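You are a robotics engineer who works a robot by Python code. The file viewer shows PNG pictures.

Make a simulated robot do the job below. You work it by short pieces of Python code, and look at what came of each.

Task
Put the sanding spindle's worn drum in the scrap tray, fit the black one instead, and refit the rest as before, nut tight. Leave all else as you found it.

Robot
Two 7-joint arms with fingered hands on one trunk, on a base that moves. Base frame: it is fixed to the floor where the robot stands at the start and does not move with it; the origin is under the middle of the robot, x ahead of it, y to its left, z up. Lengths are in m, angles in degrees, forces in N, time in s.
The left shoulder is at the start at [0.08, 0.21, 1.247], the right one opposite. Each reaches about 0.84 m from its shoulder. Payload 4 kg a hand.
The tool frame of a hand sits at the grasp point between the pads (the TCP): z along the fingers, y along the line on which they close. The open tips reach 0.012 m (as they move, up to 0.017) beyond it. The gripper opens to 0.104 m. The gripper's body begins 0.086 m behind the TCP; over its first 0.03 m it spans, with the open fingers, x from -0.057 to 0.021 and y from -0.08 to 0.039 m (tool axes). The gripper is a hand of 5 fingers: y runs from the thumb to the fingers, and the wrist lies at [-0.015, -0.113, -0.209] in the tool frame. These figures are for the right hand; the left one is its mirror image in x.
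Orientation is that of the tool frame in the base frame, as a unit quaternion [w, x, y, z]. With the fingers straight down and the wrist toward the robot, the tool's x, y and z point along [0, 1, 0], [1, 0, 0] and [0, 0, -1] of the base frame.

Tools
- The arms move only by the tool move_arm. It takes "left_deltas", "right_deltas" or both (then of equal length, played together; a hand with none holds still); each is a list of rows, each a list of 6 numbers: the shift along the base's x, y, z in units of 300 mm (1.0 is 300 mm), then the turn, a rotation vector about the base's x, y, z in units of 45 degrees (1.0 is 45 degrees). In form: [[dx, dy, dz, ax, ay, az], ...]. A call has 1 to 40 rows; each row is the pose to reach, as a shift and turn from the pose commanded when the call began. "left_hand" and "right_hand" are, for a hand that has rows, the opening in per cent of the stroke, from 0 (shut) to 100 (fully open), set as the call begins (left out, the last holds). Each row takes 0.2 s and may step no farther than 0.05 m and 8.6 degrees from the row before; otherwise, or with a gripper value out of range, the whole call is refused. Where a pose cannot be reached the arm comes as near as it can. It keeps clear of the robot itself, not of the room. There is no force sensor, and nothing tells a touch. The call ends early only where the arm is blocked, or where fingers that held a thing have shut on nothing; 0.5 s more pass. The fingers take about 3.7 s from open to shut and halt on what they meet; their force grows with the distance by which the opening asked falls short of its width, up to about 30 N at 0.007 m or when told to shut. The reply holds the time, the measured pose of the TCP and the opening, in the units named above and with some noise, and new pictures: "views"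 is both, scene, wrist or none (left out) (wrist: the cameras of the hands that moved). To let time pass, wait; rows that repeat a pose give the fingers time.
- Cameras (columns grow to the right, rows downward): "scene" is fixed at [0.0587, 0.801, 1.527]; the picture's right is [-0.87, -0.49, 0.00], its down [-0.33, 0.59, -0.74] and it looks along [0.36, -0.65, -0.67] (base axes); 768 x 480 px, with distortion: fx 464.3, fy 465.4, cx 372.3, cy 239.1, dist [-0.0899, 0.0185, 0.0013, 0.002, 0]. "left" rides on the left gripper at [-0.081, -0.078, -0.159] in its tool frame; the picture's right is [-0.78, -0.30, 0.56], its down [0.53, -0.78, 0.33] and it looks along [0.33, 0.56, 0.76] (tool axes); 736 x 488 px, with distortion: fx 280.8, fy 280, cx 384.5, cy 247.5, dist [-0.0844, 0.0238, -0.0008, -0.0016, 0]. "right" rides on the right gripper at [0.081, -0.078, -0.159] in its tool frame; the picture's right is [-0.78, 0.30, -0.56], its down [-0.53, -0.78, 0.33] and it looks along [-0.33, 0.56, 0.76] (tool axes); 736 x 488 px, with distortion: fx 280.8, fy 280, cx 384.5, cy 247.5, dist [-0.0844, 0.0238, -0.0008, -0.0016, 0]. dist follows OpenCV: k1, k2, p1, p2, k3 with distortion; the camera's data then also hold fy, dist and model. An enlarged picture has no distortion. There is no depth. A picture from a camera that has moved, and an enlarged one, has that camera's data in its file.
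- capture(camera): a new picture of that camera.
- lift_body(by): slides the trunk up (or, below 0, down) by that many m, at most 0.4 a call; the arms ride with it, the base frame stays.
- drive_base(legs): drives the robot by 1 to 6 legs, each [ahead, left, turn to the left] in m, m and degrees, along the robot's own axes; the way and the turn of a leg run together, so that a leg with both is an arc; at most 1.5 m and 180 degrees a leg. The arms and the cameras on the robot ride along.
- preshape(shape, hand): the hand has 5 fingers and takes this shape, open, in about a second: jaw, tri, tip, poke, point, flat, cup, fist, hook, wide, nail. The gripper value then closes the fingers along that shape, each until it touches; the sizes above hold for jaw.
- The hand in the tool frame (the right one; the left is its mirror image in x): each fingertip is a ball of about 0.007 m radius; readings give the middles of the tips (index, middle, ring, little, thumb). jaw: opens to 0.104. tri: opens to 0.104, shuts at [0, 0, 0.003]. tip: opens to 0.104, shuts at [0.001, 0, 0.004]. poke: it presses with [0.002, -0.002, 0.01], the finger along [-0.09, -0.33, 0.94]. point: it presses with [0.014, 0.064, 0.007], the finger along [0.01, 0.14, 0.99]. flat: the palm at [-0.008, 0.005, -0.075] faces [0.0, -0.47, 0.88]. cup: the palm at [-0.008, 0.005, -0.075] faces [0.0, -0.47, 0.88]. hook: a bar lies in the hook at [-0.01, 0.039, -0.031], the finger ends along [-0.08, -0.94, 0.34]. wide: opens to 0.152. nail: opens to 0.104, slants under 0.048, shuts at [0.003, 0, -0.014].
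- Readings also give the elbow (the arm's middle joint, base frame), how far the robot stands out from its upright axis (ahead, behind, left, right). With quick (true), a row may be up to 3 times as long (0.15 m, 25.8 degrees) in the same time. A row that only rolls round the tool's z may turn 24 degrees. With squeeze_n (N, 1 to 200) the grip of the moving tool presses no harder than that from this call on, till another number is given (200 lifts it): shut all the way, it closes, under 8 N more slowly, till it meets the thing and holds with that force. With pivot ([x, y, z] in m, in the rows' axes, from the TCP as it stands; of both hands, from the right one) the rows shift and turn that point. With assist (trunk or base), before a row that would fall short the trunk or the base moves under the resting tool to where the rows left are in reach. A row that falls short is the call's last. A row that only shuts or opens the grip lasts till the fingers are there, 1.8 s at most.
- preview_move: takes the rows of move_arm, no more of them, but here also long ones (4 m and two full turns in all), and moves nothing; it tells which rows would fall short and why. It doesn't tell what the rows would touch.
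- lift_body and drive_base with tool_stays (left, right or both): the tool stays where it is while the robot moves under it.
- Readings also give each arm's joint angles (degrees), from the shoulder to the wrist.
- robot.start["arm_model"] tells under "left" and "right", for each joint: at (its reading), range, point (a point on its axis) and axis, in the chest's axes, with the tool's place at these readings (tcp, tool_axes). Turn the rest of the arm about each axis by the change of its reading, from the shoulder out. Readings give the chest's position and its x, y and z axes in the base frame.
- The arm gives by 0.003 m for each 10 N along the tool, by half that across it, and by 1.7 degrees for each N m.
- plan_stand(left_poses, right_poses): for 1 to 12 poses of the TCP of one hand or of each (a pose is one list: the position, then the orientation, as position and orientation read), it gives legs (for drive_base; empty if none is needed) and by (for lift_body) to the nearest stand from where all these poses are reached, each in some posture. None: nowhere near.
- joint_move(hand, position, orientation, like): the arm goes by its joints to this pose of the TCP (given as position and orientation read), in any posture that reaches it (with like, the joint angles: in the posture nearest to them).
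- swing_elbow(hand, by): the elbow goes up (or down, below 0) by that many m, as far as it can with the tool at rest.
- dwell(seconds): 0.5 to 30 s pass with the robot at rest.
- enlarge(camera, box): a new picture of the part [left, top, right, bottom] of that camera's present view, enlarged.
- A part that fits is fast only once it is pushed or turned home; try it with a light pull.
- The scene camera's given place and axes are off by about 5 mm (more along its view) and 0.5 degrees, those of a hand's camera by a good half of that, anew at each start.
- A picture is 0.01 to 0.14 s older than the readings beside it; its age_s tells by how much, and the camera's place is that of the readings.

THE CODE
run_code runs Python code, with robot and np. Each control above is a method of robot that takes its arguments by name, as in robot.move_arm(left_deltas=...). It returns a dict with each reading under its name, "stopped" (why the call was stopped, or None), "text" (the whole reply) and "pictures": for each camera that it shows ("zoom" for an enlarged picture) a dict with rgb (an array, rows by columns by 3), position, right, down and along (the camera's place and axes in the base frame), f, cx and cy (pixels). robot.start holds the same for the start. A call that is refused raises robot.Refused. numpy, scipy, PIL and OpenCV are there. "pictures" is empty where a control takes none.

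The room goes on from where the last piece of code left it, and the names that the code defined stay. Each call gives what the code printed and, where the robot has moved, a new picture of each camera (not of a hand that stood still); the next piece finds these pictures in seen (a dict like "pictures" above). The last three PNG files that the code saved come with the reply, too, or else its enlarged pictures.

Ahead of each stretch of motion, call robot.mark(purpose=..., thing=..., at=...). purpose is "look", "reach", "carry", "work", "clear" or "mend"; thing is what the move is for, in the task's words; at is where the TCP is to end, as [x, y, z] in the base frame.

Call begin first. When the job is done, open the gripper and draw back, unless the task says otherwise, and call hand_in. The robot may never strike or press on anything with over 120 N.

Request:
begin()

```text
The code runs in /workdir/runs/start0.
time: 0.0
left_position: [0.3339, 0.36, 1.1532]
left_orientation: [0.001, 0.707, 0.707, -0.001]
left_grip_width: 0.1037
left_shape: jaw
left_fingertips: [[-0.0067, 0.0577, 0.0028], [0.0113, 0.0586, 0.0043], [0.028, 0.0596, 0.0006], [0.0421, 0.0579, -0.0192], [0.0001, -0.0591, 0.0014]]
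left_joint angles: [-94.8, -66.5, 145.3, 124.7, 79.8, -114.0, 18.6]
left_elbow: [0.0914, 0.4758, 1.1116]
right_position: [0.5595, 0.0339, 1.1581]
right_orientation: [0.0, 0.707, 0.707, -0.001]
right_grip_width: 0.104
right_shape: jaw
right_fingertips: [[0.0063, 0.0575, 0.0037], [-0.0107, 0.0583, 0.0037], [-0.0282, 0.0588, 0.0], [-0.0425, 0.057, -0.0193], [0.0012, -0.0592, 0.0021]]
right_joint angles: [-30.5, 67.4, -2.5, 77.0, -17.6, -111.0, 20.8]
right_elbow: [0.3129, -0.0719, 1.1141]
trunk travel left (down, up): [-0.622, 0.218]
robot x, y, heading: [-0.0017, -0.0028, -0.2]
stands out: [0.635, 0.27, 0.548, 0.296]
chest position: [0.0034, 0.002, 1.2469]
chest axes: [[1.0, 0.0, -0.0022], [0.0, 1.0, -0.0016], [0.0022, 0.0016, 1.0]]
at 0 s; pictures: scene, right, left
```

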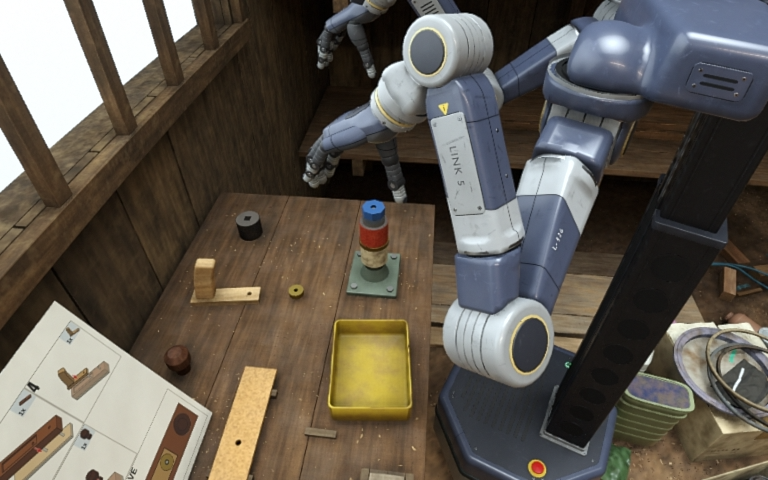

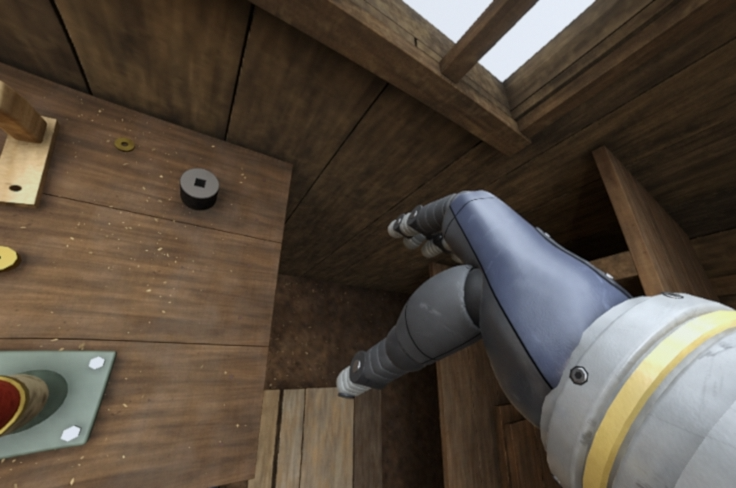

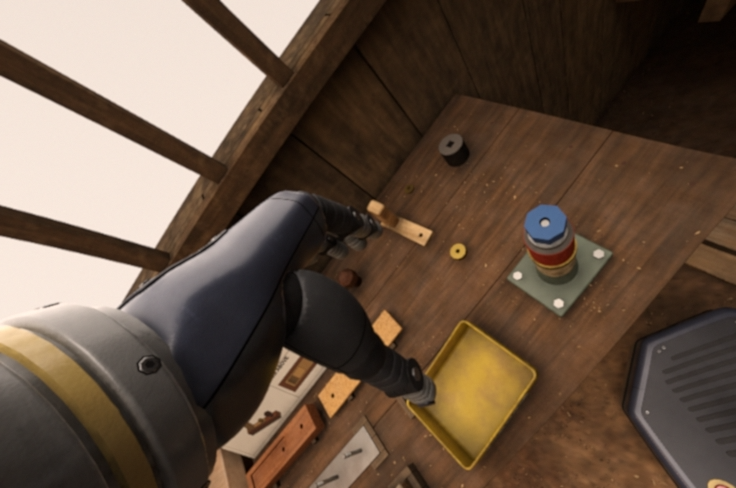

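```python
from PIL import Image
import cv2, json
def save(p,name):
    Image.fromarray(p['rgb']).save(name)
print(robot.start.keys())
print(robot.start['arm_model'])
for k,p in robot.start['pictures'].items():
    print(k,{a:b for a,b in p.items() if a!='rgb'})
z1=robot.enlarge(camera='scene',box=[320,190,430,305])['pictures']['zoom']; save(z1,'z1.png')
z2=robot.enlarge(camera='left',box=[495,195,625,320])['pictures']['zoom']; save(z2,'z2.png')
z3=robot.enlarge(camera='right',box=[0,330,140,470])['pictures']['zoom']; save(z3,'z3.png')
print({a:b for a,b in z1.items() if a!='rgb'},z1['rgb'].shape)
```

```text
dict_keys(['stopped', 'text', 'time', 'left_position', 'left_orientation', 'left_grip_width', 'left_shape', 'left_fingertips', 'left_joint angles', 'left_elbow', 'right_position', 'right_orientation', 'right_grip_width', 'right_shape', 'right_fingertips', 'right_joint angles', 'right_elbow', 'trunk travel left (down, up)', 'robot x, y, heading', 'stands out', 'chest position', 'chest axes', 'pictures', 'arm_model'])
{'left': {'at': [-94.77, -66.52, 145.26, 124.7, 79.82, -114.0, 18.56], 'range': [[-107.0, 107.0], [-66.0, 124.0], [-147.0, 147.0], [2.0, 147.0], [-164.0, 164.0], [-115.0, 115.0], [-172.0, 172.0]], 'point': [[0.0771, 0.2079, 0.0706], [0.0772, 0.208, 0.0006], [0.0842, 0.2903, -0.0351], [0.0885, 0.4768, -0.1335], [0.1231, 0.4305, -0.0543], [0.2137, 0.3709, 0.1185], [0.256, 0.371, 0.0627]], 'axis': [[-0.0022, -0.0016, 1.0], [-0.9965, 0.0832, -0.0021], [-0.0772, -0.9147, 0.3967], [0.8011, -0.2937, -0.5214], [-0.444, 0.2925, -0.8469], [-0.2534, -0.9476, -0.1945], [-0.6046, -0.0018, 0.7965]], 'slides': [False, False, False, False, False, False, False], 'tcp': [0.3279, 0.3563, -0.0904], 'tool_axes': [[-0.0001, 1.0, 0.0022], [1.0, 0.0001, 0.0035], [0.0035, 0.0022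, -1.0]]}, 'right': {'at': [-30.5, 67.36, -2.52, 77.03, -17.63, -111.05, 20.82], 'range': [[-107.0, 107.0], [-66.0, 124.0], [-147.0, 147.0], [2.0, 147.0], [-164.0, 164.0], [-115.0, 115.0], [-172.0, 172.0]], 'point': [[0.0771, -0.2121, 0.0699], [0.0772, -0.212, -0.0001], [0.1489, -0.1698, -0.0345], [0.3099, -0.076, -0.1333], [0.3417, -0.0523, -0.0436], [0.4391, 0.0152, 0.1224], [0.4814, 0.0153, 0.0667]], 'axis': [[0.0022, 0.0016, -1.0], [0.5075, -0.8616, -0.0003], [0.7961, 0.469, -0.3825], [0.5215, -0.8523, 0.0404], [0.4778, 0.3309, 0.8137], [0.283, -0.9349, 0.2141], [0.6046, 0.0006, -0.7966]], 'slides': [False, False, False, False, False, False, False], 'tcp': [0.5533, 0.0304, -0.0864], 'tool_axes': [[0.0002, 1.0, 0.0009], [1.0, -0.0002, 0.0034], [0.0035, 0.0009, -1.0]]}}
scene {'position': array([0.0587, 0.801 , 1.527 ]), 'right': array([-0.8744, -0.4852,  0.    ]), 'down': array([-0.3268,  0.5888, -0.7393]), 'along': array([ 0.3587, -0.6464, -0.6734]), 'f': 464.3, 'cx': 372.3, 'cy': 239.1, 'fy': 465.4, 'dist': array([-0.0899,  0.0185,  0.0013,  0.002 ,  0.    ]), 'model': 'radial', 'age_s': 0.048}
right {'position': array([0.4793, 0.114 , 1.3158]), 'right': array([ 0.2958, -0.775 ,  0.5585]), 'down': array([-0.7776, -0.535 , -0.3305]), 'along': array([ 0.555 , -0.3364, -0.7608]), 'f': 280.8, 'cx': 384.5, 'cy': 247.5, 'fy': 280.0, 'dist': array([-0.0844,  0.0238, -0.0008, -0.0016,  0.    ]), 'model': 'radial', 'age_s': 0.05}
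left {'position': array([0.254 , 0.2797, 1.3115]), 'right': array([-0.2961, -0.7777, -0.5546]), 'down': array([-0.7778,  0.5334, -0.3326]), 'along': array([ 0.5544,  0.3329, -0.7627]), 'f': 280.8, 'cx': 384.5, 'cy': 247.5, 'fy': 280.0, 'dist': array([-0.0844,  0.0238, -0.0008, -0.0016,  0.    ]), 'model': 'radial', 'age_s': 0.032}
{'position': array([0.0587, 0.801 , 1.527 ]), 'right': array([-0.8744, -0.4852,  0.    ]), 'down': array([-0.3268,  0.5888, -0.7393]), 'along': array([ 0.3587, -0.6464, -0.6734]), 'f': 1937.0, 'cx': 372.7, 'cy': 205.0, 'age_s': 0.048} (480, 768, 3)
at 0 s; pictures: z1.png, z2.png, z3.png
```

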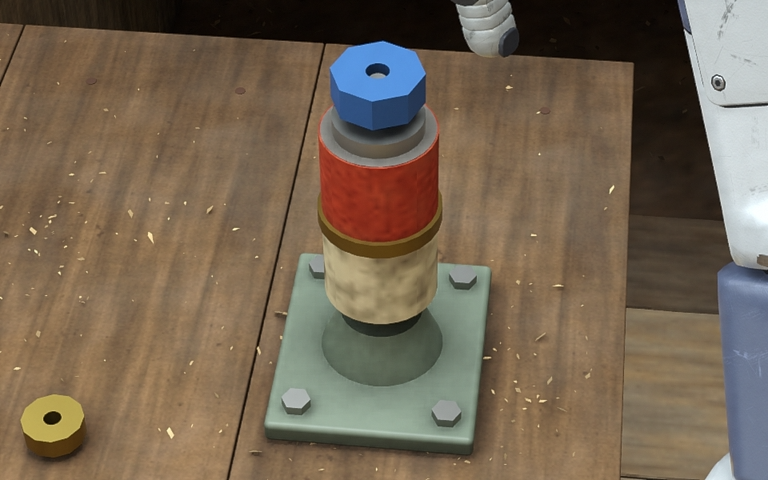

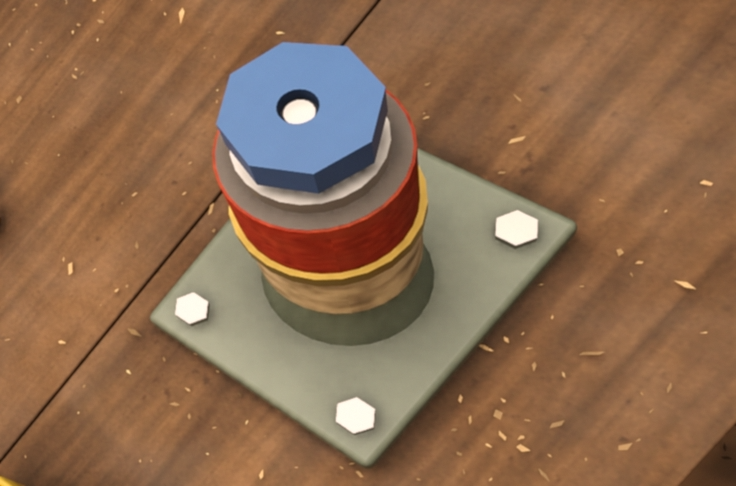

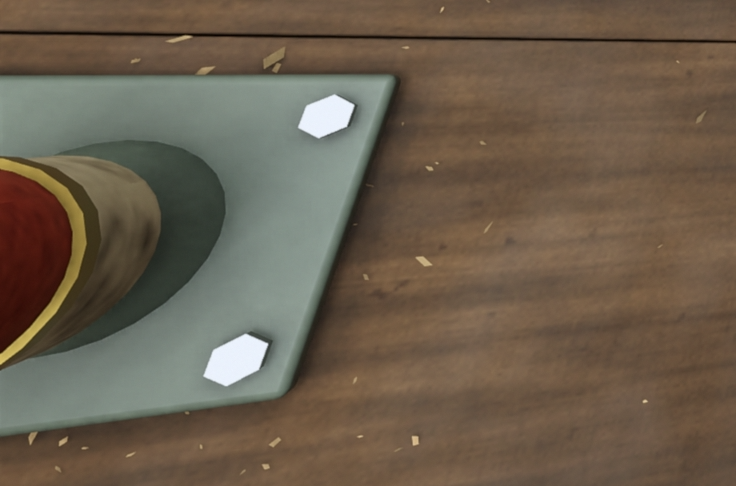

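```python
z4=robot.enlarge(camera='scene',box=[335,195,415,275])['pictures']['zoom']; save(z4,'z4.png')
z5=robot.enlarge(camera='right',box=[160,150,240,230])['pictures']['zoom']; save(z5,'z5.png')
z6=robot.enlarge(camera='scene',box=[130,180,450,480])['pictures']['zoom']; save(z6,'z6.png')
for z in (z4,z5,z6): print({a:b for a,b in z.items() if a!='rgb'},z['rgb'].shape)
```

```text
{'position': array([0.0587, 0.801 , 1.527 ]), 'right': array([-0.8744, -0.4852,  0.    ]), 'down': array([-0.3268,  0.5888, -0.7393]), 'along': array([ 0.3587, -0.6464, -0.6734]), 'f': 2788.6, 'cx': 367.8, 'cy': 264.6, 'age_s': 0.048} (480, 768, 3)
{'position': array([0.4793, 0.114 , 1.3158]), 'right': array([ 0.2958, -0.775 ,  0.5585]), 'down': array([-0.7776, -0.535 , -0.3305]), 'along': array([ 0.555 , -0.3364, -0.7608]), 'f': 1608.4, 'cx': 1465.9, 'cy': 588.7, 'age_s': 0.05} (486, 736, 3)
{'position': array([0.0587, 0.801 , 1.527 ]), 'right': array([-0.8744, -0.4852,  0.    ]), 'down': array([-0.3268,  0.5888, -0.7393]), 'along': array([ 0.3587, -0.6464, -0.6734]), 'f': 712.2, 'cx': 518.7, 'cy': 93.3, 'age_s': 0.048} (480, 768, 3)
at 0 s; pictures: z4.png, z5.png, z6.png
```

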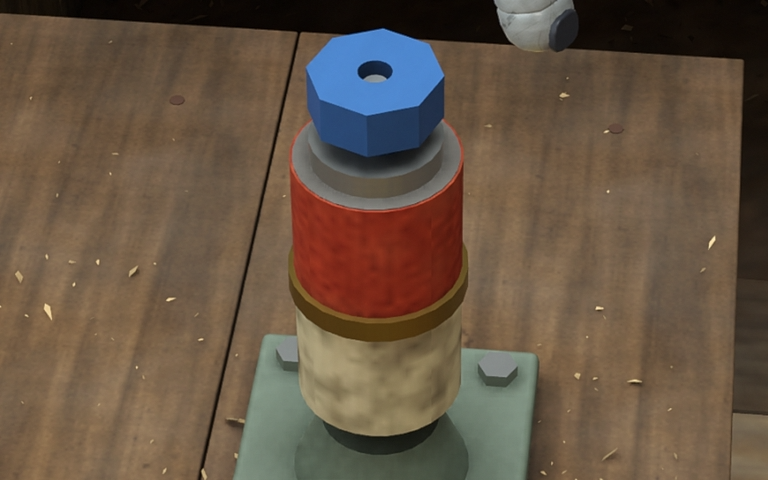

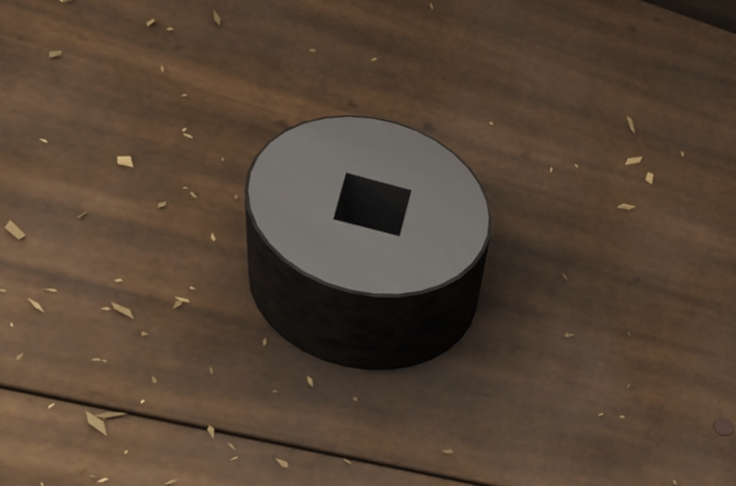

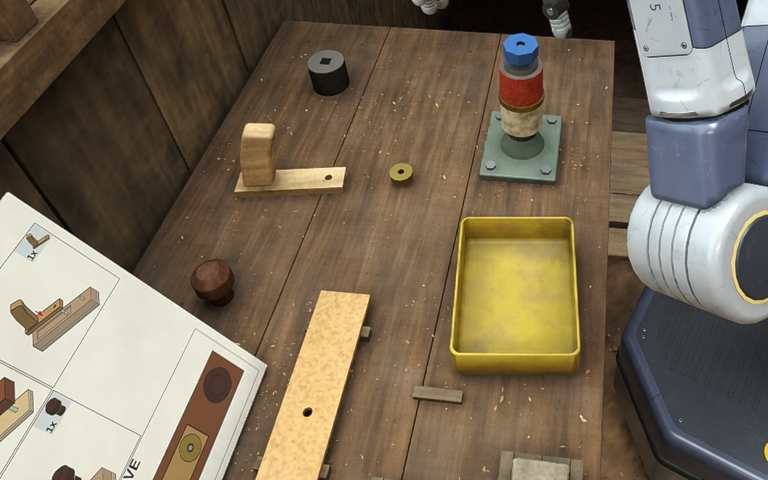

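```python
def ray(p,u,v):
    f=p['f']; fy=p.get('fy',f)
    if 'dist' in p and p['dist'] is not None:
        K=np.array([[f,0,p['cx']],[0,fy,p['cy']],[0,0,1]])
        xy=cv2.undistortPointsIter(np.array([[[u,v]]],float),K,np.array(p['dist']),None,None,(3,100,1e-9))[0,0]
    else: xy=np.array([(u-p['cx'])/f,(v-p['cy'])/fy])
    d=xy[0]*np.array(p['right'])+xy[1]*np.array(p['down'])+np.array(p['along'])
    return np.array(p['position'],float),d/np.linalg.norm(d)
def tri(*rs):
    A=np.zeros((3,3));b=np.zeros(3)
    for o,d in rs:
        M=np.eye(3)-np.outer(d,d);A+=M;b+=M@o
    x=np.linalg.solve(A,b)
    return x.round(4),[round(float(np.linalg.norm(np.cross(x-o,d))),4) for o,d in rs]
def onz(p,u,v,z):
    o,d=ray(p,u,v);return o+d*(z-o[2])/d[2]
def proj(p,X):
    X=np.atleast_2d(X)-np.array(p['position'])
    c=np.stack([X@p['right'],X@p['down'],X@p['along']],1)
    f=p['f']; fy=p.get('fy',f)
    x=c[:,0]/c[:,2];y=c[:,1]/c[:,2]
    if 'dist' in p and p['dist'] is not None:
        k1,k2,p1,p2,k3=p['dist'];r2=x*x+y*y;r=1+k1*r2+k2*r2*r2
        x,y=x*r+2*p1*x*y+p2*(r2+2*x*x),y*r+p1*(r2+2*y*y)+2*p2*x*y
    return np.stack([f*x+p['cx'],fy*y+p['cy']],1)
print('nut top',tri(ray(z4,375,71),ray(z2,298,107)))
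print('bolt near-left(scene)',tri(ray(z1,296,398),ray(z2,192,308)))
print('bolt near-right',tri(ray(z1,446,410),ray(z2,355,415)))
print('bolt far-right',tri(ray(z1,462,274),ray(z2,517,228),ray(z3,236,360)))
print('bolt far-left',tri(ray(z1,322,264),ray(z3,326,116)))
z7=robot.enlarge(camera='scene',box=[210,190,290,260])['pictures']['zoom']; save(z7,'z7.png')
z8=robot.enlarge(camera='left',box=[415,85,515,185])['pictures']['zoom']; save(z8,'z8.png')
z9=robot.enlarge(camera='left',box=[505,200,590,285])['pictures']['zoom']; save(z9,'z9.png')
```

```text
nut top (array([0.3777, 0.2298, 1.0118]), [0.0044, 0.0044])
bolt near-left(scene) (array([0.393 , 0.2832, 0.8467]), [0.0054, 0.0054])
bolt near-right (array([0.3281, 0.2557, 0.8456]), [0.0056, 0.0056])
bolt far-right (array([0.369 , 0.1702, 0.8384]), [0.0106, 0.0018, 0.0089])
bolt far-left (array([0.4349, 0.1964, 0.8385]), [0.0097, 0.0097])
at 0 s; pictures: z7.png, z8.png, z9.png
```

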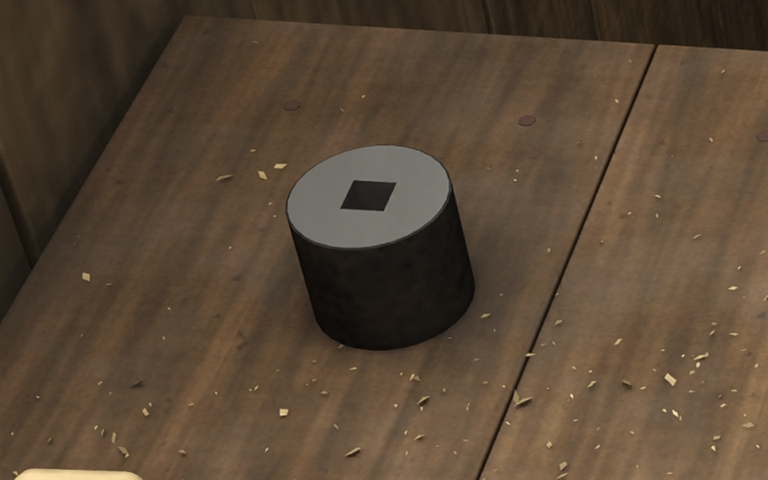

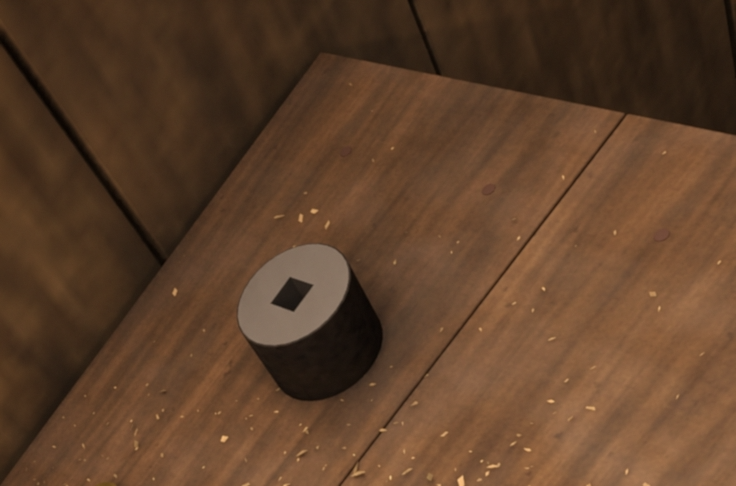

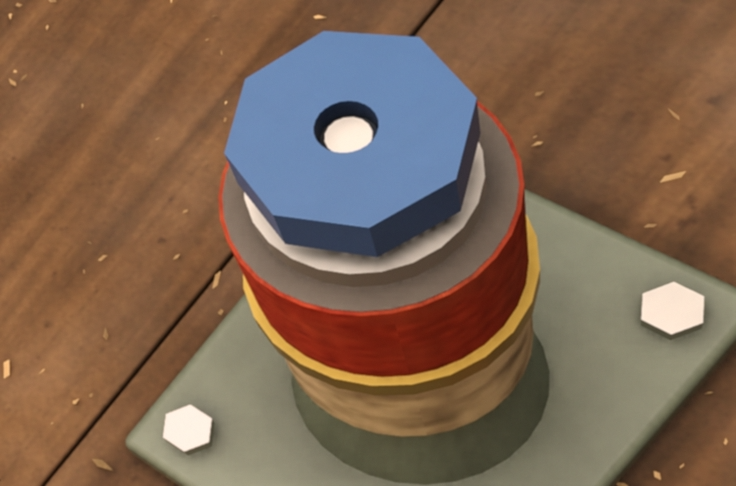

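```python
print('black top',tri(ray(z7,368,196),ray(z8,293,294),ray(z5,372,204)))
print('black top LR',tri(ray(z8,293,294),ray(z5,372,204)))
print('nail',tri(ray(z8,489,189),ray(z5,725,427)))
print('bolt LR',tri(ray(z2,517,228),ray(z3,236,360)))
for i in range(4):
    r=robot.capture(camera='left');p=r['pictures']['left']
    print(p['position'],p['along'],r.get('left_position'),r.get('time'))
print(r['text'])
```

```text
black top (array([0.6968, 0.2461, 0.8704]), [0.0096, 0.0033, 0.008])
black top LR (array([0.71  , 0.2496, 0.8599]), [0.0015, 0.0015])
nail (array([0.731 , 0.1508, 0.8151]), [0.0013, 0.0013])
bolt LR (array([0.3736, 0.1725, 0.8314]), [0.0031, 0.0031])
[0.254  0.2797 1.3115] [ 0.5544  0.3329 -0.7627] None None
[0.254  0.2797 1.3115] [ 0.5544  0.3329 -0.7627] None None
[0.254  0.2797 1.3115] [ 0.5544  0.3329 -0.7627] None None
[0.254  0.2797 1.3115] [ 0.5544  0.3329 -0.7627] None None
taken
at 0 s; pictures: none, as the robot has not moved
```

```python
P0=robot.start['pictures']
def tiles(cam,boxes):
    return [robot.enlarge(camera=cam,box=list(map(int,b)))['pictures']['zoom'] for b in boxes]
def grid(x0,y0,x1,y1,w,h):
    xs=np.linspace(x0,x1-w,int(np.ceil((x1-x0-w)/(w*0.9)))+1); ys=np.linspace(y0,y1-h,int(np.ceil((y1-y0-h)/(h*0.9)))+1)
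    return [[x,y,x+w,y+h] for x in xs for y in ys]
T0={'scene':tiles('scene',grid(120,180,450,480,180,112)),'left':tiles('left',grid(300,80,736,488,180,120)),'right':tiles('right',grid(0,60,310,488,180,120))}
def ortho(ts,z,xr=(0.15,0.85),yr=(0.0,0.7),res=0.0007):
    xs=np.arange(xr[1],xr[0],-res); ys=np.arange(yr[1],yr[0],-res)
    X,Y=np.meshgrid(xs,ys,indexing='ij')
    W=np.stack([X.ravel(),Y.ravel(),np.full(X.size,z)],1)
    out=np.zeros(X.shape+(3,),np.uint8)
    for t in ts:
        uv=proj(t,W).reshape(X.shape+(2,)).astype(np.float32)
        front=((W-t['position'])@t['along']).reshape(X.shape)>0
        h,w=t['rgb'].shape[:2]
        m=(uv[...,0]>1)&(uv[...,0]<w-2)&(uv[...,1]>1)&(uv[...,1]<h-2)&front
        im=cv2.remap(t['rgb'],uv[...,0],uv[...,1],cv2.INTER_LINEAR)
        out[m]=im[m]
    return out,xs,ys
O={k:ortho(v,0.82) for k,v in T0.items()}
for k in O: Image.fromarray(O[k][0]).save(f'o_{k}.png')
print({k:len(v) for k,v in T0.items()})
```

```text
{'scene': 6, 'left': 12, 'right': 8}
at 0 s; pictures: o_scene.png, o_left.png, o_right.png
```

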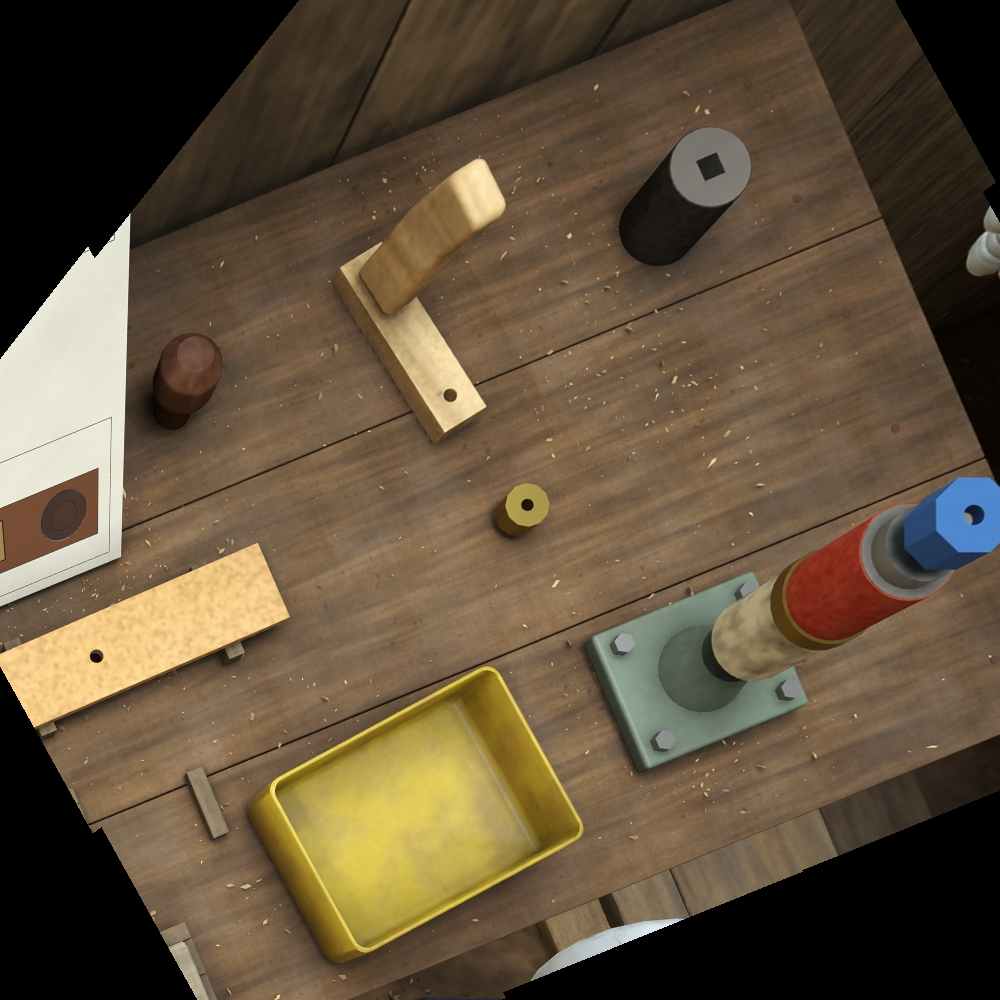

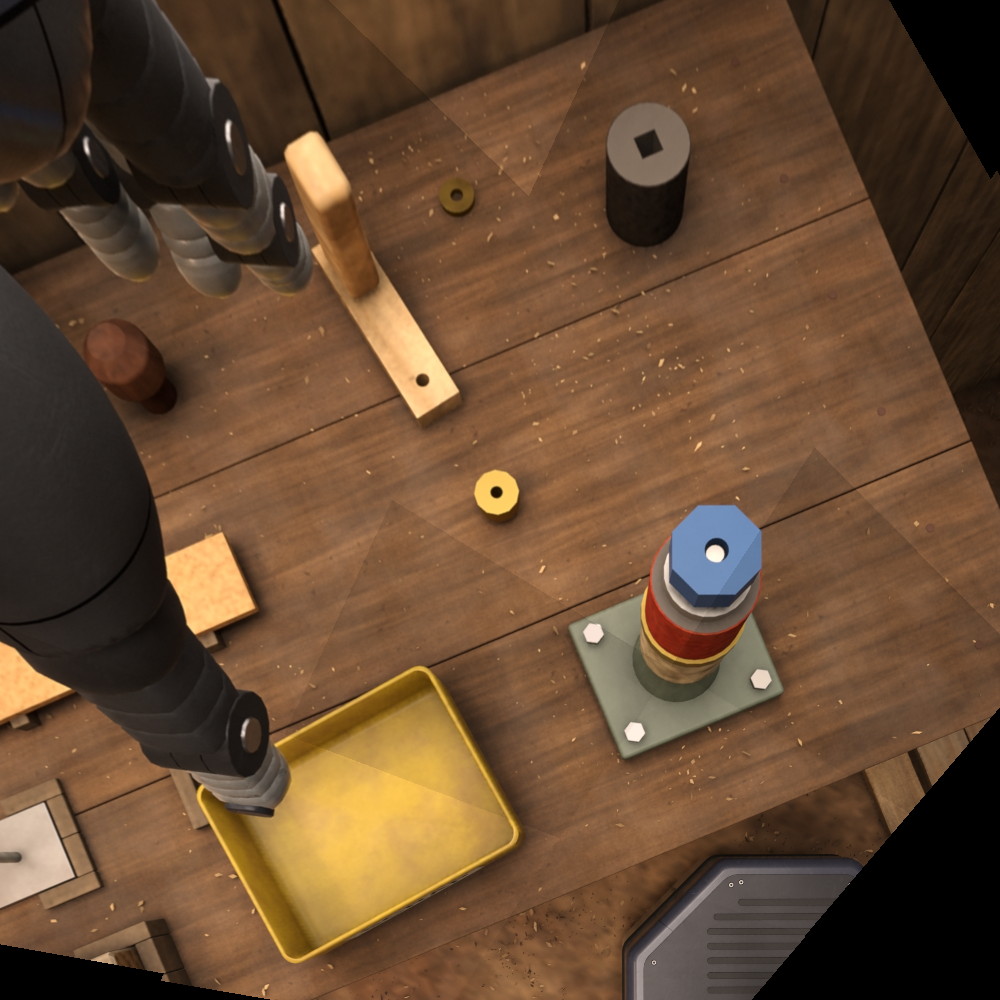

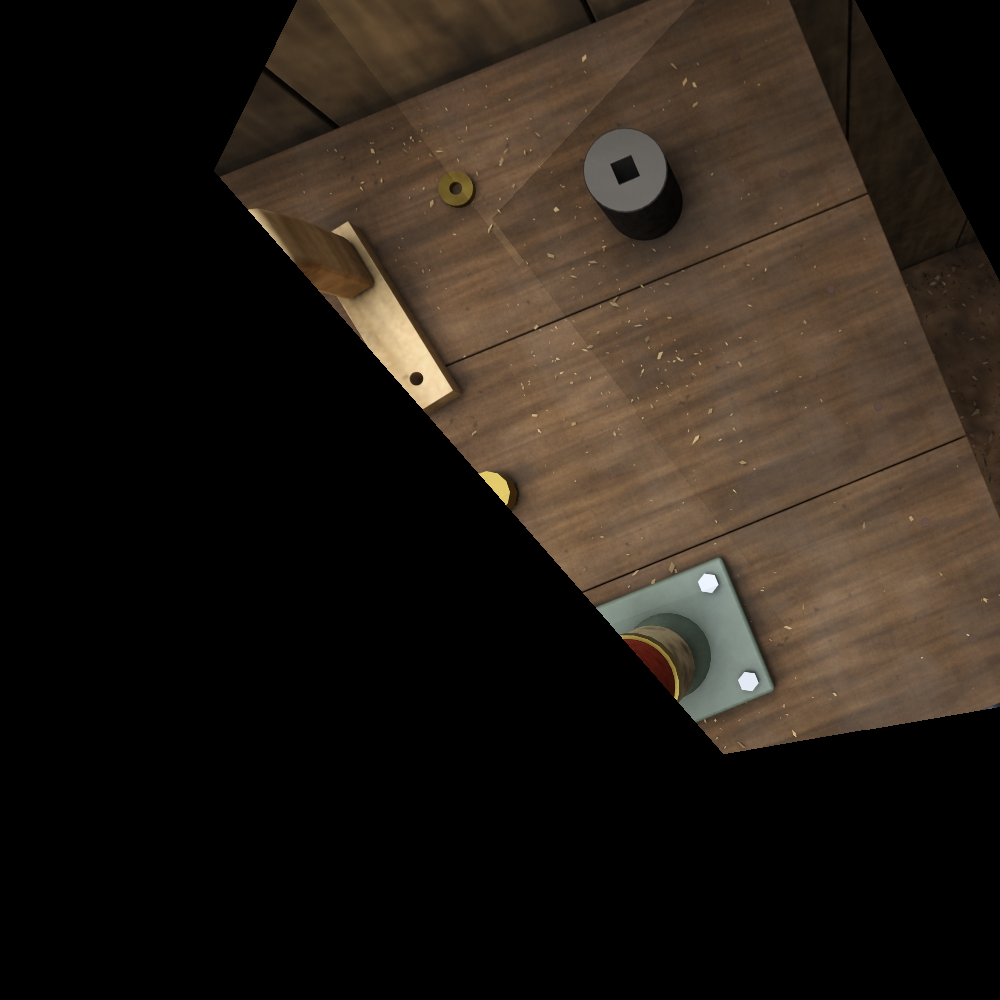

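```python
from scipy.optimize import least_squares
from scipy.spatial.transform import Rotation as Rot
def hp(im):
    g=cv2.cvtColor(im,cv2.COLOR_RGB2GRAY).astype(np.float32)
    g=np.log(g+8)
    return cv2.GaussianBlur(g,(0,0),1.0)-cv2.GaussianBlur(g,(0,0),4)
def match(ref,im,i,j,h=22,s=40):
    if i-h-s<0 or j-h-s<0 or i+h+s>=im.shape[0] or j+h+s>=im.shape[1]: return None
    R=cv2.matchTemplate(im[i-h-s:i+h+s+1,j-h-s:j+h+s+1],ref[i-h:i+h+1,j-h:j+h+1],cv2.TM_CCOEFF_NORMED)
    a,b=np.unravel_index(R.argmax(),R.shape)
    if min(a,b)<1 or max(a,b)>=2*s: return None
    R2=R.copy();R2[max(0,a-4):a+5,max(0,b-4):b+5]=-1
    if R[a,b]<0.7 or R2.max()>R[a,b]-0.15: return None
    da=0.5*(R[a-1,b]-R[a+1,b])/(R[a-1,b]-2*R[a,b]+R[a+1,b]); db=0.5*(R[a,b-1]-R[a,b+1])/(R[a,b-1]-2*R[a,b]+R[a,b+1])
    return i+a-s+da,j+b-s+db,R[a,b]
H={k:hp(O[k][0]) for k in O}
def w_of(i,j,z=0.82): return np.array([0.85-0.0007*i,0.7-0.0007*j,z])
def camR(p):
    M=np.stack([p['right'],p['down'],p['along']],1);U,_,Vt=np.linalg.svd(M);return U@Vt
def nrm(p,X):
    d=X-p['position'];c=np.array([d@p['right'],d@p['down'],d@p['along']]);return c[:2]/c[2]
def nuv(p,u,v):
    o,d=ray(p,u,v);return nrm(p,o+d)
views={k+'0':dict(cam=k,pos=np.array(P0[k]['position']),R=camR(P0[k])) for k in P0}
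obs=[] # (view,pointname,xy)
for i in range(70,930,30):
    for j in range(70,930,30):
        ms={k:match(H['left'],H[k],i,j) for k in ('scene','right')}
        ms={k:m for k,m in ms.items() if m}
        if ms:
            nm=f't{i}_{j}';obs.append(('left0',nm,nrm(P0['left'],w_of(i,j))))
            for k,m in ms.items(): obs.append((k+'0',nm,nrm(P0[k],w_of(m[0],m[1]))))
print(len(obs),{v:sum(o[0]==v for o in obs) for v in views})
obs+= [('scene0','nut',nuv(z4,375,71)),('left0','nut',nuv(z9,346,127)),
 ('scene0','blk',nuv(z7,368,196)),('left0','blk',nuv(z8,293,294)),('right0','blk',nuv(z5,372.5,204)),
 ('scene0','b1',nuv(z1,296,398)),('left0','b1',nuv(z2,192,308)),('scene0','b2',nuv(z1,446,410)),('left0','b2',nuv(z2,355,415)),
 ('scene0','b3',nuv(z1,462,274)),('left0','b3',nuv(z2,517,228)),('right0','b3',nuv(z3,236,360))]
SIG={'scene':(0.004,0.4),'left':(0.002,0.22),'right':(0.002,0.22)}
def bundle(obs,verbose=True):
    vs=list(views);cams=['scene','left','right']
    names=sorted({o[1] for o in obs});ni={n:i for i,n in enumerate(names)}
    vi=np.array([vs.index(o[0]) for o in obs]);pi=np.array([ni[o[1]] for o in obs]);xy=np.array([o[2] for o in obs])
    ont=np.array([n[0]=='t' for n in names])
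    dc=np.c_[xy,np.ones(len(xy))];dc/=np.linalg.norm(dc,axis=1)[:,None]
    def poses(x):
        out=[]
        for k,v in enumerate(vs):
            V=views[v];m=x[1+6*cams.index(V['cam']):][:6];n=x[19+6*k:][:6]
            out.append((V['pos']+V['R']@(m[:3]+n[:3]),V['R']@Rot.from_rotvec(m[3:]+n[3:]).as_matrix()))
        return out
    def solve(x):
        ps=poses(x);o=np.array([p[0] for p in ps])[vi];Rm=np.array([p[1] for p in ps])[vi]
        d=np.einsum('nij,nj->ni',Rm,dc)
        w=np.ones(len(d))
        for it in range(2):
            M=(np.eye(3)-d[:,:,None]*d[:,None,:])*w[:,None,None]
            A=np.zeros((len(names),3,3));b=np.zeros((len(names),3))
            np.add.at(A,pi,M);np.add.at(b,pi,np.einsum('nij,nj->ni',M,o))
            A[ont,2,2]+=1e6;b[ont,2]+=1e6*x[0]
            X=np.linalg.solve(A+1e-12*np.eye(3),b[...,None])[...,0]
            w=1/np.sum((X[pi]-o)**2,1)
        c=np.einsum('nji,nj->ni',Rm,X[pi]-o);c/=np.linalg.norm(c,axis=1)[:,None]
        return X,(c-dc)
    def res(x):
        X,e=solve(x);e=e/0.0007
        n=np.linalg.norm(e,axis=1,keepdims=True)+1e-9;e=e*np.sqrt(np.log1p(n*n))/n
        r=[e.ravel()]
        for k,c in enumerate(cams):
            m=x[1+6*k:][:6];r+=[m[:3]/SIG[c][0],m[3:]/np.radians(SIG[c][1])]
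        for k,v in enumerate(vs):
            n=x[19+6*k:][:6];s=1e-3 if views[v]['cam']=='scene' else 1
            r+=[n[:3]/(0.0004*s),n[3:]/np.radians(0.08*s)]
        return np.concatenate(r)
    x0=np.zeros(19+6*len(vs));x0[0]=0.82
    if 'XB' in globals(): x0[:19]=XB[:19]
    s=least_squares(res,x0,x_scale=0.001)
    X,e=solve(s.x);en=np.linalg.norm(e,axis=1)
    cov=np.linalg.inv(s.jac.T@s.jac);sd=np.sqrt(np.diag(cov))
    if verbose:
        print('table z',s.x[0].round(4),'+-',sd[0].round(4),'med err',np.median(en))
        for k,c in enumerate(cams): print(c,(s.x[1+6*k:][:3]*1000).round(1),np.degrees(s.x[4+6*k:][:3]).round(2),'sd',(sd[1+6*k:][:3]*1000).round(1),np.degrees(sd[4+6*k:][:3]).round(2))
        for k,v in enumerate(vs):
            if views[v]['cam']!='scene': print(' ',v,(s.x[19+6*k:][:3]*1000).round(1),np.degrees(s.x[22+6*k:][:3]).round(2),(vi==k).sum(),np.median(en[vi==k]).round(5))
        for n in names:
            if n[0]!='t': print(n,X[ni[n]].round(4),en[pi==ni[n]].round(4))
    return s.x,{n:X[ni[n]] for n in names},en
XB,PT,en=bundle(obs)
print((en>0.002).sum())
```

```text
792 {'scene0': 269, 'right0': 197, 'left0': 326}
table z 0.8197 +- 0.0031 med err 0.00016869586899533948
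scene [-2.3 -0.9 -2.4] [-0.26 -0.72  0.45] sd [2.1 2.  3.3] [0.05 0.11 0.1 ]
left [ 0.6 -0.6  2.4] [ 0.03 -0.14  0.23] sd [1.4 1.4 1.4] [0.11 0.1  0.12]
right [ 0.7  1.4 -2. ] [-0.04 -0.21 -0.25] sd [1.6 1.5 1.6] [0.12 0.13 0.13]
  right0 [ 0.   0.1 -0.1] [-0.01 -0.03 -0.03] 199 0.00017
  left0 [ 0.  -0.   0.1] [ 0.   -0.02  0.03] 331 0.00015
b1 [0.4031 0.2861 0.8359] [0. 0.]
b2 [0.3366 0.2588 0.836 ] [0.0001 0.    ]
b3 [0.3716 0.1736 0.8361] [0.0005 0.0003 0.0001]
blk [0.7045 0.25   0.8639] [0.0001 0.0007 0.0005]
nut [0.3874 0.23   1.002 ] [0. 0.]
114
at 0 s; pictures: none, as the robot has not moved
```

```python
obs=[o for o,e in zip(obs,en) if o[1] not in {oo[1] for oo,ee in zip(obs,en) if ee>0.0012}]
XB,PT,en=bundle(obs,False)
def fix(p,cam,view=None):
    m=XB[1+6*['scene','left','right'].index(cam):][:6].copy()
    if view: m+=XB[19+6*list(views).index(view):][:6]
    R=camR(p);q=dict(p);q['position']=np.array(p['position'])+R@m[:3]
    R2=R@Rot.from_rotvec(m[3:]).as_matrix();q['right'],q['down'],q['along']=R2.T
    return q
AX=PT['nut'][:2];print(AX,XB[0])
q4=fix(z4,'scene');q9=fix(z9,'left','left0');q1=fix(z1,'scene')
for q,pts in ((q4,[(382,28),(428,42),(445,74),(420,104),(367,115),(320,100),(306,68),(332,39)]),(q9,[(323,31),(418,37),(476,97),(458,180),(370,227),(272,217),(225,153),(244,78)])):
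    W=np.array([onz(q,u,v,1.002) for u,v in pts]);c=W.mean(0);d=W-c
    print(c.round(4),np.hypot(d[:,0],d[:,1]).round(4),np.degrees(np.arctan2(d[:,1],d[:,0])).round(1))
def rad(q,u,v):
    o,d=ray(q,u,v);n=np.array([-d[1],d[0]])/np.hypot(d[0],d[1]);return float((AX-o[:2])@n)
def frontz(q,u,v,r):
    o,d=ray(q,u,v);a=d[:2]@d[:2];b=d[:2]@(o[:2]-AX);c=(o[:2]-AX)@(o[:2]-AX)-r*r
    t=(-b-np.sqrt(b*b-a*c))/a;return round(float(o[2]+t*d[2]),4)
for n,a,b in (('washer',(308,145),(443,145)),('red',(290,160),(464,160)),('brass',(288,265),(468,262)),('worn',(299,380),(461,378)),('collar',(324,420),(438,420))):
    print(n,rad(q4,*a),rad(q4,*b))
print('nut bottom',frontz(q4,368,157,0.0205))
print('washer',frontz(q4,376,179,0.020),frontz(q4,376,197,0.020))
print('red',frontz(q4,377,211,0.026),frontz(q4,378,317,0.026))
print('brass',frontz(q4,378,323,0.028),frontz(q4,378,341,0.028))
print('worn bottom',frontz(q4,380,436,0.026),'collar',frontz(q4,380,454,0.019))
q5=fix(z5,'right','right0');q7=fix(z7,'scene');q8=fix(z8,'left','left0')
for q,pts in ((q5,[(346,173),(411.5,190),(400,236),(333.5,219)]),(q7,[(351,180.5),(396.5,182.5),(385.5,211.5),(340,209)]),(q8,[(290,277),(313.5,284.5),(295,311),(271.5,303)])):
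    W=np.array([onz(q,u,v,0.864) for u,v in pts]);c=W.mean(0);d=W-c
    print(c.round(4),np.hypot(d[:,0],d[:,1]).round(4),np.degrees(np.arctan2(d[:,1],d[:,0])).round(1))
d=PT['b1']-PT['b2'];print(np.degrees(np.arctan2(d[1],d[0])));d=PT['b2']-PT['b3'];print(np.degrees(np.arctan2(d[1],d[0])))
```

```text
[0.38721508 0.23008845] 0.8196518824213046
[0.3873 0.2299 1.002 ] [0.0211 0.0213 0.0212 0.0209 0.021  0.0214 0.021  0.0206] [ -66.7 -110.3 -155.9  159.1  112.7   68.9   24.5  -21. ]
[0.3874 0.2301 1.002 ] [0.0211 0.021  0.021  0.0215 0.021  0.0215 0.0209 0.0213] [ -22.4  -67.1 -111.9 -157.5  158.   112.7   67.5   22.3]
washer -0.021014889799421305 0.02069579097254624
red -0.026764764368946672 0.027234980502525024
brass -0.028858503557410566 0.028917174029282
worn -0.02693334045361037 0.02712592520978827
collar -0.01907310126135762 0.019519350747174844
nut bottom 0.9854
washer 0.9763 0.9691
red 0.9687 0.9242
brass 0.9235 0.9157
worn bottom 0.8704 collar 0.8545
[0.7043 0.25   0.864 ] [0.0103 0.0104 0.0104 0.0103] [  69.2  -21.4 -111.1  158.2]
[0.7039 0.2501 0.864 ] [0.0109 0.0105 0.0109 0.0104] [ -18.2 -110.9  161.2   68.8]
[0.704  0.2499 0.864 ] [0.0101 0.01   0.0102 0.01  ] [ -20.3 -110.5  160.1   69.1]
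22.379754348740082
112.34283224313934
at 0 s; pictures: none, as the robot has not moved
```

```python
save(robot.enlarge(camera='scene',box=[280,60,460,215])['pictures']['zoom'],'a.png')
save(robot.enlarge(camera='scene',box=[290,0,420,90])['pictures']['zoom'],'b.png')
save(robot.enlarge(camera='scene',box=[0,290,230,480])['pictures']['zoom'],'c.png')
AM=robot.start['arm_model']
def fk(h,q,chest=np.array([0.0034,0.002,1.2469])):
    m=AM[h];R=np.eye(3);t=np.zeros(3);pts=[]
    for i in range(7):
        a=np.array(m['axis'][i]);a/=np.linalg.norm(a);p=np.array(m['point'][i])
        pts.append(R@p+t+chest)
        Ri=Rot.from_rotvec(a*np.radians(q[i]-m['at'][i])).as_matrix()
        t=t+R@(p-Ri@p);R=R@Ri
    return R@np.array(m['tcp'])+t+chest,R@np.array(m['tool_axes']).T,pts
R0=np.array([[0,1,0],[1,0,0],[0,0,-1.]]).T
def ori(yaw,tilt=0,h='right',pitch=0):
    # tilt>0 raises the index side of the hand
    s=1 if h=='right' else -1
    return Rot.from_euler('z',yaw,degrees=True).as_matrix()@R0@Rot.from_euler('y',s*tilt,degrees=True).as_matrix()@Rot.from_euler('x',pitch,degrees=True).as_matrix()
print(ori(0,30,'right').round(2),ori(0,30,'left').round(2))
def ik(h,p,R,q0=None,dz=0,w=0.002):
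    m=AM[h];lo,hi=np.array(m['range']).T;mid=(lo+hi)/2;half=(hi-lo)/2
    q0=np.clip(m['at'] if q0 is None else q0,lo+.5,hi-.5);ch=np.array([0.0034,0.002,1.2469+dz])
    def f(q):
        a,B,_=fk(h,q,ch);return np.r_[(a-p)*10,Rot.from_matrix(B@R.T).as_rotvec()*2,w*((q-mid)/half)**5*5]
    s=least_squares(f,q0,bounds=(lo,hi),max_nfev=60)
    return s.x,np.linalg.norm(s.fun[:6]),fk(h,s.x,ch)[2][3]
for dz in (0,0.1):
  for rng in (range(0,200,20),range(0,-140,-20)):
    q=None
    for yaw in rng:
        q,e,el=ik('right',np.r_[AX,0.998],ori(yaw),q,dz);print(dz,yaw,q.round(0),round(e,3),el.round(2))
        if e>0.05:break
```

```text
[[ 0.    1.    0.  ]
 [ 0.87  0.    0.5 ]
 [ 0.5   0.   -0.87]] [[ 0.    1.    0.  ]
 [ 0.87  0.   -0.5 ]
 [-0.5   0.   -0.87]]
0 0 [ -59.   51.  -12.   70.  -25. -103.   58.] 0.0 [ 0.2  -0.02  1.04]
0 20 [-70.  46.  13.  78. -32. -92.  29.] 0.0 [ 0.14 -0.02  1.03]
0 40 [-70.  45.  19.  82. -20. -88.   5.] 0.0 [ 0.14 -0.02  1.02]
0 60 [-62.  45.  15.  82.  -3. -89. -14.] 0.0 [ 0.17 -0.03  1.02]
0 80 [-38.  47. -15.  77.  28. -88. -21.] 0.0 [ 0.25 -0.09  1.03]
0 100 [-24.  57. -38.  67.  56. -83. -34.] 0.0 [ 0.31 -0.12  1.07]
0 120 [-20.  69. -57.  55.  83. -81. -55.] 0.0 [ 0.35 -0.13  1.13]
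0 140 [-25.  80. -75.  38. 108. -85. -80.] 0.0 [ 0.36 -0.1   1.19]
0 160 [ -38.   85.  -79.   14.  113.  -99. -106.] 0.0 [ 0.33 -0.04  1.22]
0 180 [ -46.   86.  -74.    2.  103. -108. -128.] 0.141 [ 0.3  -0.01  1.22]
0 0 [ -59.   51.  -12.   70.  -25. -103.   58.] 0.0 [ 0.2  -0.02  1.04]
0 -20 [-84.  61.  36.  58. -68. -96.  64.] 0.0 [0.1  0.04 1.09]
0 -40 [ -87.   78.   72.   42. -106.  -91.   86.] 0.0 [0.08 0.08 1.18]
0 -60 [ -76.   86.   88.   21. -121. -102.  113.] 0.0 [0.13 0.09 1.22]
0 -80 [ -65.   86.   80.    2. -104. -113.  138.] 0.099 [0.19 0.07 1.22]
0.1 0 [-51.  43. -27.  64. -17. -93.  70.] 0.0 [ 0.21 -0.06  1.12]
0.1 20 [-53.  37. -15.  73. -17. -82.  45.] 0.0 [ 0.18 -0.08  1.09]
0.1 40 [-52.  33.  -8.  77.  -8. -75.  20.] 0.0 [ 0.18 -0.09  1.09]
0.1 60 [-37.  35. -23.  76.  13. -72.   1.] 0.0 [ 0.21 -0.12  1.09]
0.1 80 [-27.  41. -35.  71.  35. -70. -19.] 0.0 [ 0.25 -0.14  1.11]
0.1 100 [-20.  51. -50.  61.  60. -69. -40.] 0.0 [ 0.3  -0.15  1.15]
0.1 120 [-21.  62. -63.  48.  85. -71. -64.] 0.0 [ 0.33 -0.13  1.2 ]
0.1 140 [-29.  70. -70.  29. 100. -80. -89.] 0.0 [ 0.33 -0.09  1.24]
0.1 160 [ -44.   76.  -56.    2.   89.  -93. -117.] 0.043 [ 0.3  -0.02  1.26]
0.1 180 [ -46.   77.  -70.    2.   97.  -98. -132.] 0.23 [ 0.3  -0.01  1.27]
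0.1 0 [-51.  43. -27.  64. -17. -93.  70.] 0.0 [ 0.21 -0.06  1.12]
0.1 -20 [-68.  49.   1.  52. -38. -96.  81.] 0.0 [ 0.16 -0.01  1.13]
0.1 -40 [-81.  64.  49.  34. -79. -92.  95.] 0.0 [0.11 0.05 1.2 ]
0.1 -60 [ -68.   76.   72.    5. -101.  -99.  125.] 0.001 [0.17 0.07 1.27]
0.1 -80 [ -65.   77.   75.    2.  -97. -103.  142.] 0.19 [0.19 0.06 1.27]
at 0 s; pictures: a.png, b.png, c.png
```

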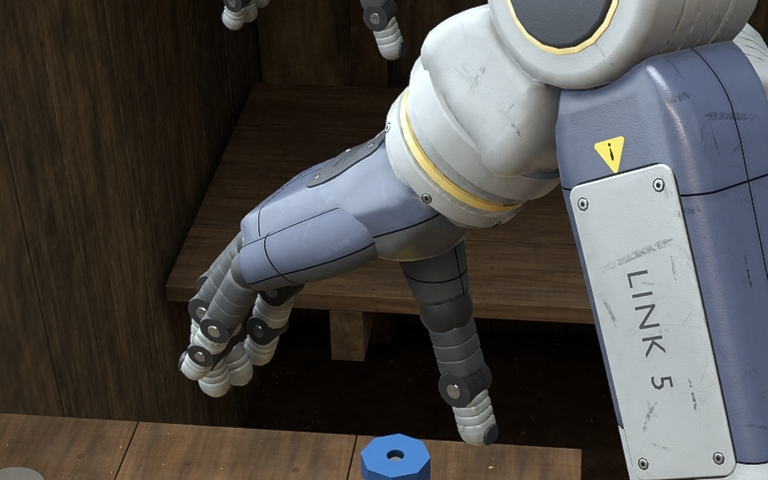

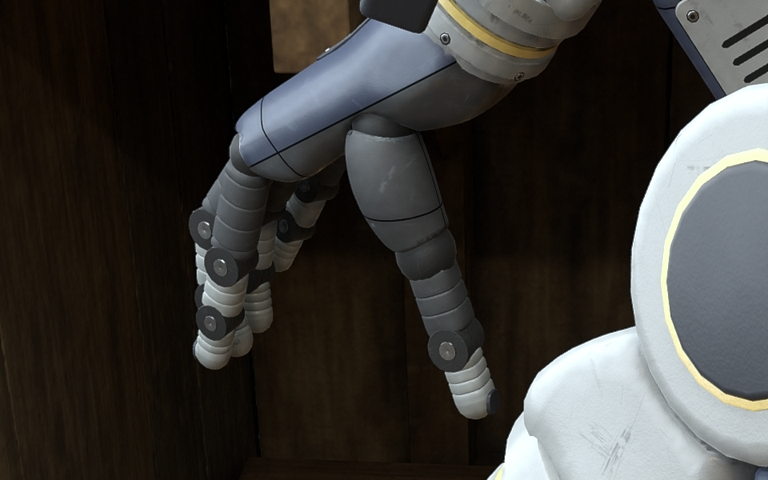

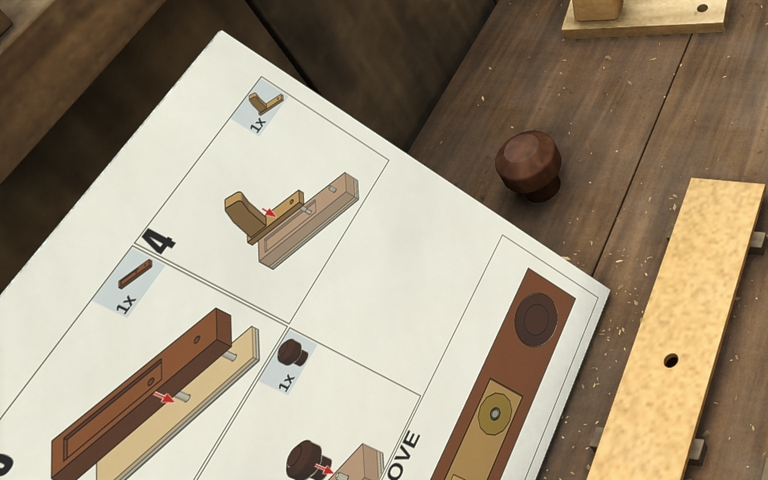

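```python
from scipy.spatial.transform import Slerp
def q2R(q): return Rot.from_quat([q[1],q[2],q[3],q[0]]).as_matrix()
def R2q(R): q=Rot.from_matrix(R).as_quat();return [q[3],q[0],q[1],q[2]]
CMD={h:[np.array(robot.start[h+'_position'],float),R0.copy()] for h in ('left','right')}
LOG=[];LAST=robot.start
def plan(h,wps,v=0.04,w=7.5,blend=0.03):
    ps=[CMD[h][0]]+[np.array(a,float) for a,_ in wps];Rs=[CMD[h][1]]
    for _,b in wps: Rs.append(Rs[-1] if b is None else b)
    RR=Rot.from_matrix(np.array(Rs));ps=np.array(ps)
    c=[max(np.linalg.norm(ps[i+1]-ps[i])/v,np.degrees((RR[i+1]*RR[i].inv()).magnitude())/w,1e-3) for i in range(len(wps))]
    s=np.r_[0,np.cumsum(c)];L=s[-1]
    n=int(np.ceil(L+2)) if L>1 else 2
    sp=np.minimum(1,np.minimum(np.arange(1,n+1),np.arange(n,0,-1))/3.);u=np.cumsum(sp)/sp.sum()*L;u=np.minimum(u,L)
    lin=lambda t:np.array([np.interp(t,s,ps[:,k]) for k in range(3)])
    sl=Slerp(s,RR);out=[]
    for t in u:
        p=lin(t)
        for i in range(1,len(wps)):
            b=min(blend/v,c[i-1]/2,c[i]/2)
            if b>0 and abs(t-s[i])<b:
                a=(t-s[i]+b)/(2*b);p=(1-a)**2*lin(s[i]-b)+2*a*(1-a)*ps[i]+a*a*lin(s[i]+b)
        out.append((p,sl(t).as_matrix()))
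    return out
def rows(h,path):
    p0,Rr=CMD[h]
    return [list(map(float,np.r_[(p-p0)/0.3,np.degrees(Rot.from_matrix(R@Rr.T).as_rotvec())/45])) for p,R in path]
def report(r,hs):
    global LAST;LAST=r
    if r['stopped']: print('STOPPED',r['stopped'])
    extra=[l for l in r['text'].split('\n') if not l.startswith(('left_','right_','time','trunk','robot x','stands','chest'))]
    if extra: print(extra)
    for h in hs:
        p=np.array(r[h+'_position']);R=q2R(r[h+'_orientation'])
        print(f"t={r['time']} {h} p={p} err_mm={((p-CMD[h][0])*1000).round(1)} err_deg={np.degrees(Rot.from_matrix(R@CMD[h][1].T).as_rotvec()).round(2)} w={r[h+'_grip_width']} chestz={r['chest position'][2]}")
        print('   q',r[h+'_joint angles'],'elb',r[h+'_elbow']);print('   tips',(np.array(r[h+'_fingertips'])*1000).round(1).tolist())
def play(paths,grips={},**kw):
    a={}
    for h,p in paths.items():
        a[h+'_deltas']=rows(h,p)
        if grips.get(h) is not None: a[h+'_hand']=float(grips[h])
    r=robot.move_arm(**a,**kw)
    for h,p in paths.items(): CMD[h]=[p[-1][0].copy(),p[-1][1].copy()]
    LOG.append((r,{h:[x.copy() for x in CMD[h]] for h in CMD}));report(r,paths);return r
def go(h,wps,grip=None,v=0.04,w=7.5,blend=0.03,**kw): return play({h:plan(h,wps,v,w,blend)},{h:grip},**kw)
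def grip(h,g,n=1,**kw): return play({h:[tuple(CMD[h])]*n},{h:g},**kw)
def prev(h,path): print(robot.preview_move(**{h+'_deltas':rows(h,path)})['text'])
def mark(p,t,at): robot.mark(purpose=p,thing=t,at=[float(round(x,4)) for x in at])
pct=lambda mm:mm/104*100
def nutp(yaw,z,off=(-0.0025,0,0)): R=ori(yaw);return np.r_[AX,z]-R@np.array(off),R
prev('right',[nutp(45,1.04),nutp(45,1.0),nutp(100,1.0),nutp(150,1.0),nutp(80,1.0),nutp(15,1.0)])
mark('reach','nut',nutp(45,1.0)[0])
r=robot.preshape(shape='tri',hand='right');report(r,['right'])
r=go('right',[nutp(45,1.035)],grip=pct(56))
```

```text
every row is in reach
right fingertips at the last pose, as now bent (base frame): [[0.439, 0.252, 0.997], [0.444, 0.236, 0.996], [0.449, 0.22, 1.0], [0.45, 0.205, 1.019], [0.327, 0.216, 0.998]]
t=0.9 right p=[0.5573 0.0345 1.1574] err_mm=[-2.2  0.6 -0.7] err_deg=[-0.16  0.16  0.  ] w=0.1024 chestz=1.2469
   q [-30.5, 67.4, -2.6, 77.0, -17.7, -111.2, 20.8] elb [0.3129, -0.0719, 1.1141]
   tips [[8.3, 57.9, 3.5], [-8.3, 59.3, 4.6], [-25.1, -8.1, -50.9], [-35.5, -8.9, -56.4], [1.2, -59.2, 2.1]]
["right joints allow a turn about the tool's z of: [80.0, -120.0]"]
t=3.9 right p=[0.3835 0.2311 1.0336] err_mm=[-1.9 -0.8 -1.4] err_deg=[-0.36  0.03 -0.18] w=0.0553 chestz=1.2456
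   q [-50.0, 48.0, -9.7, 84.1, -1.3, -95.6, 13.3] elb [0.2158, -0.0511, 1.0302]
   tips [[9.6, 35.5, 2.6], [-9.9, 34.7, 4.2], [-24.9, -6.8, -54.7], [-36.4, -8.3, -62.0], [-0.2, -35.8, 2.9]]
at 4 s; pictures: scene, right
```

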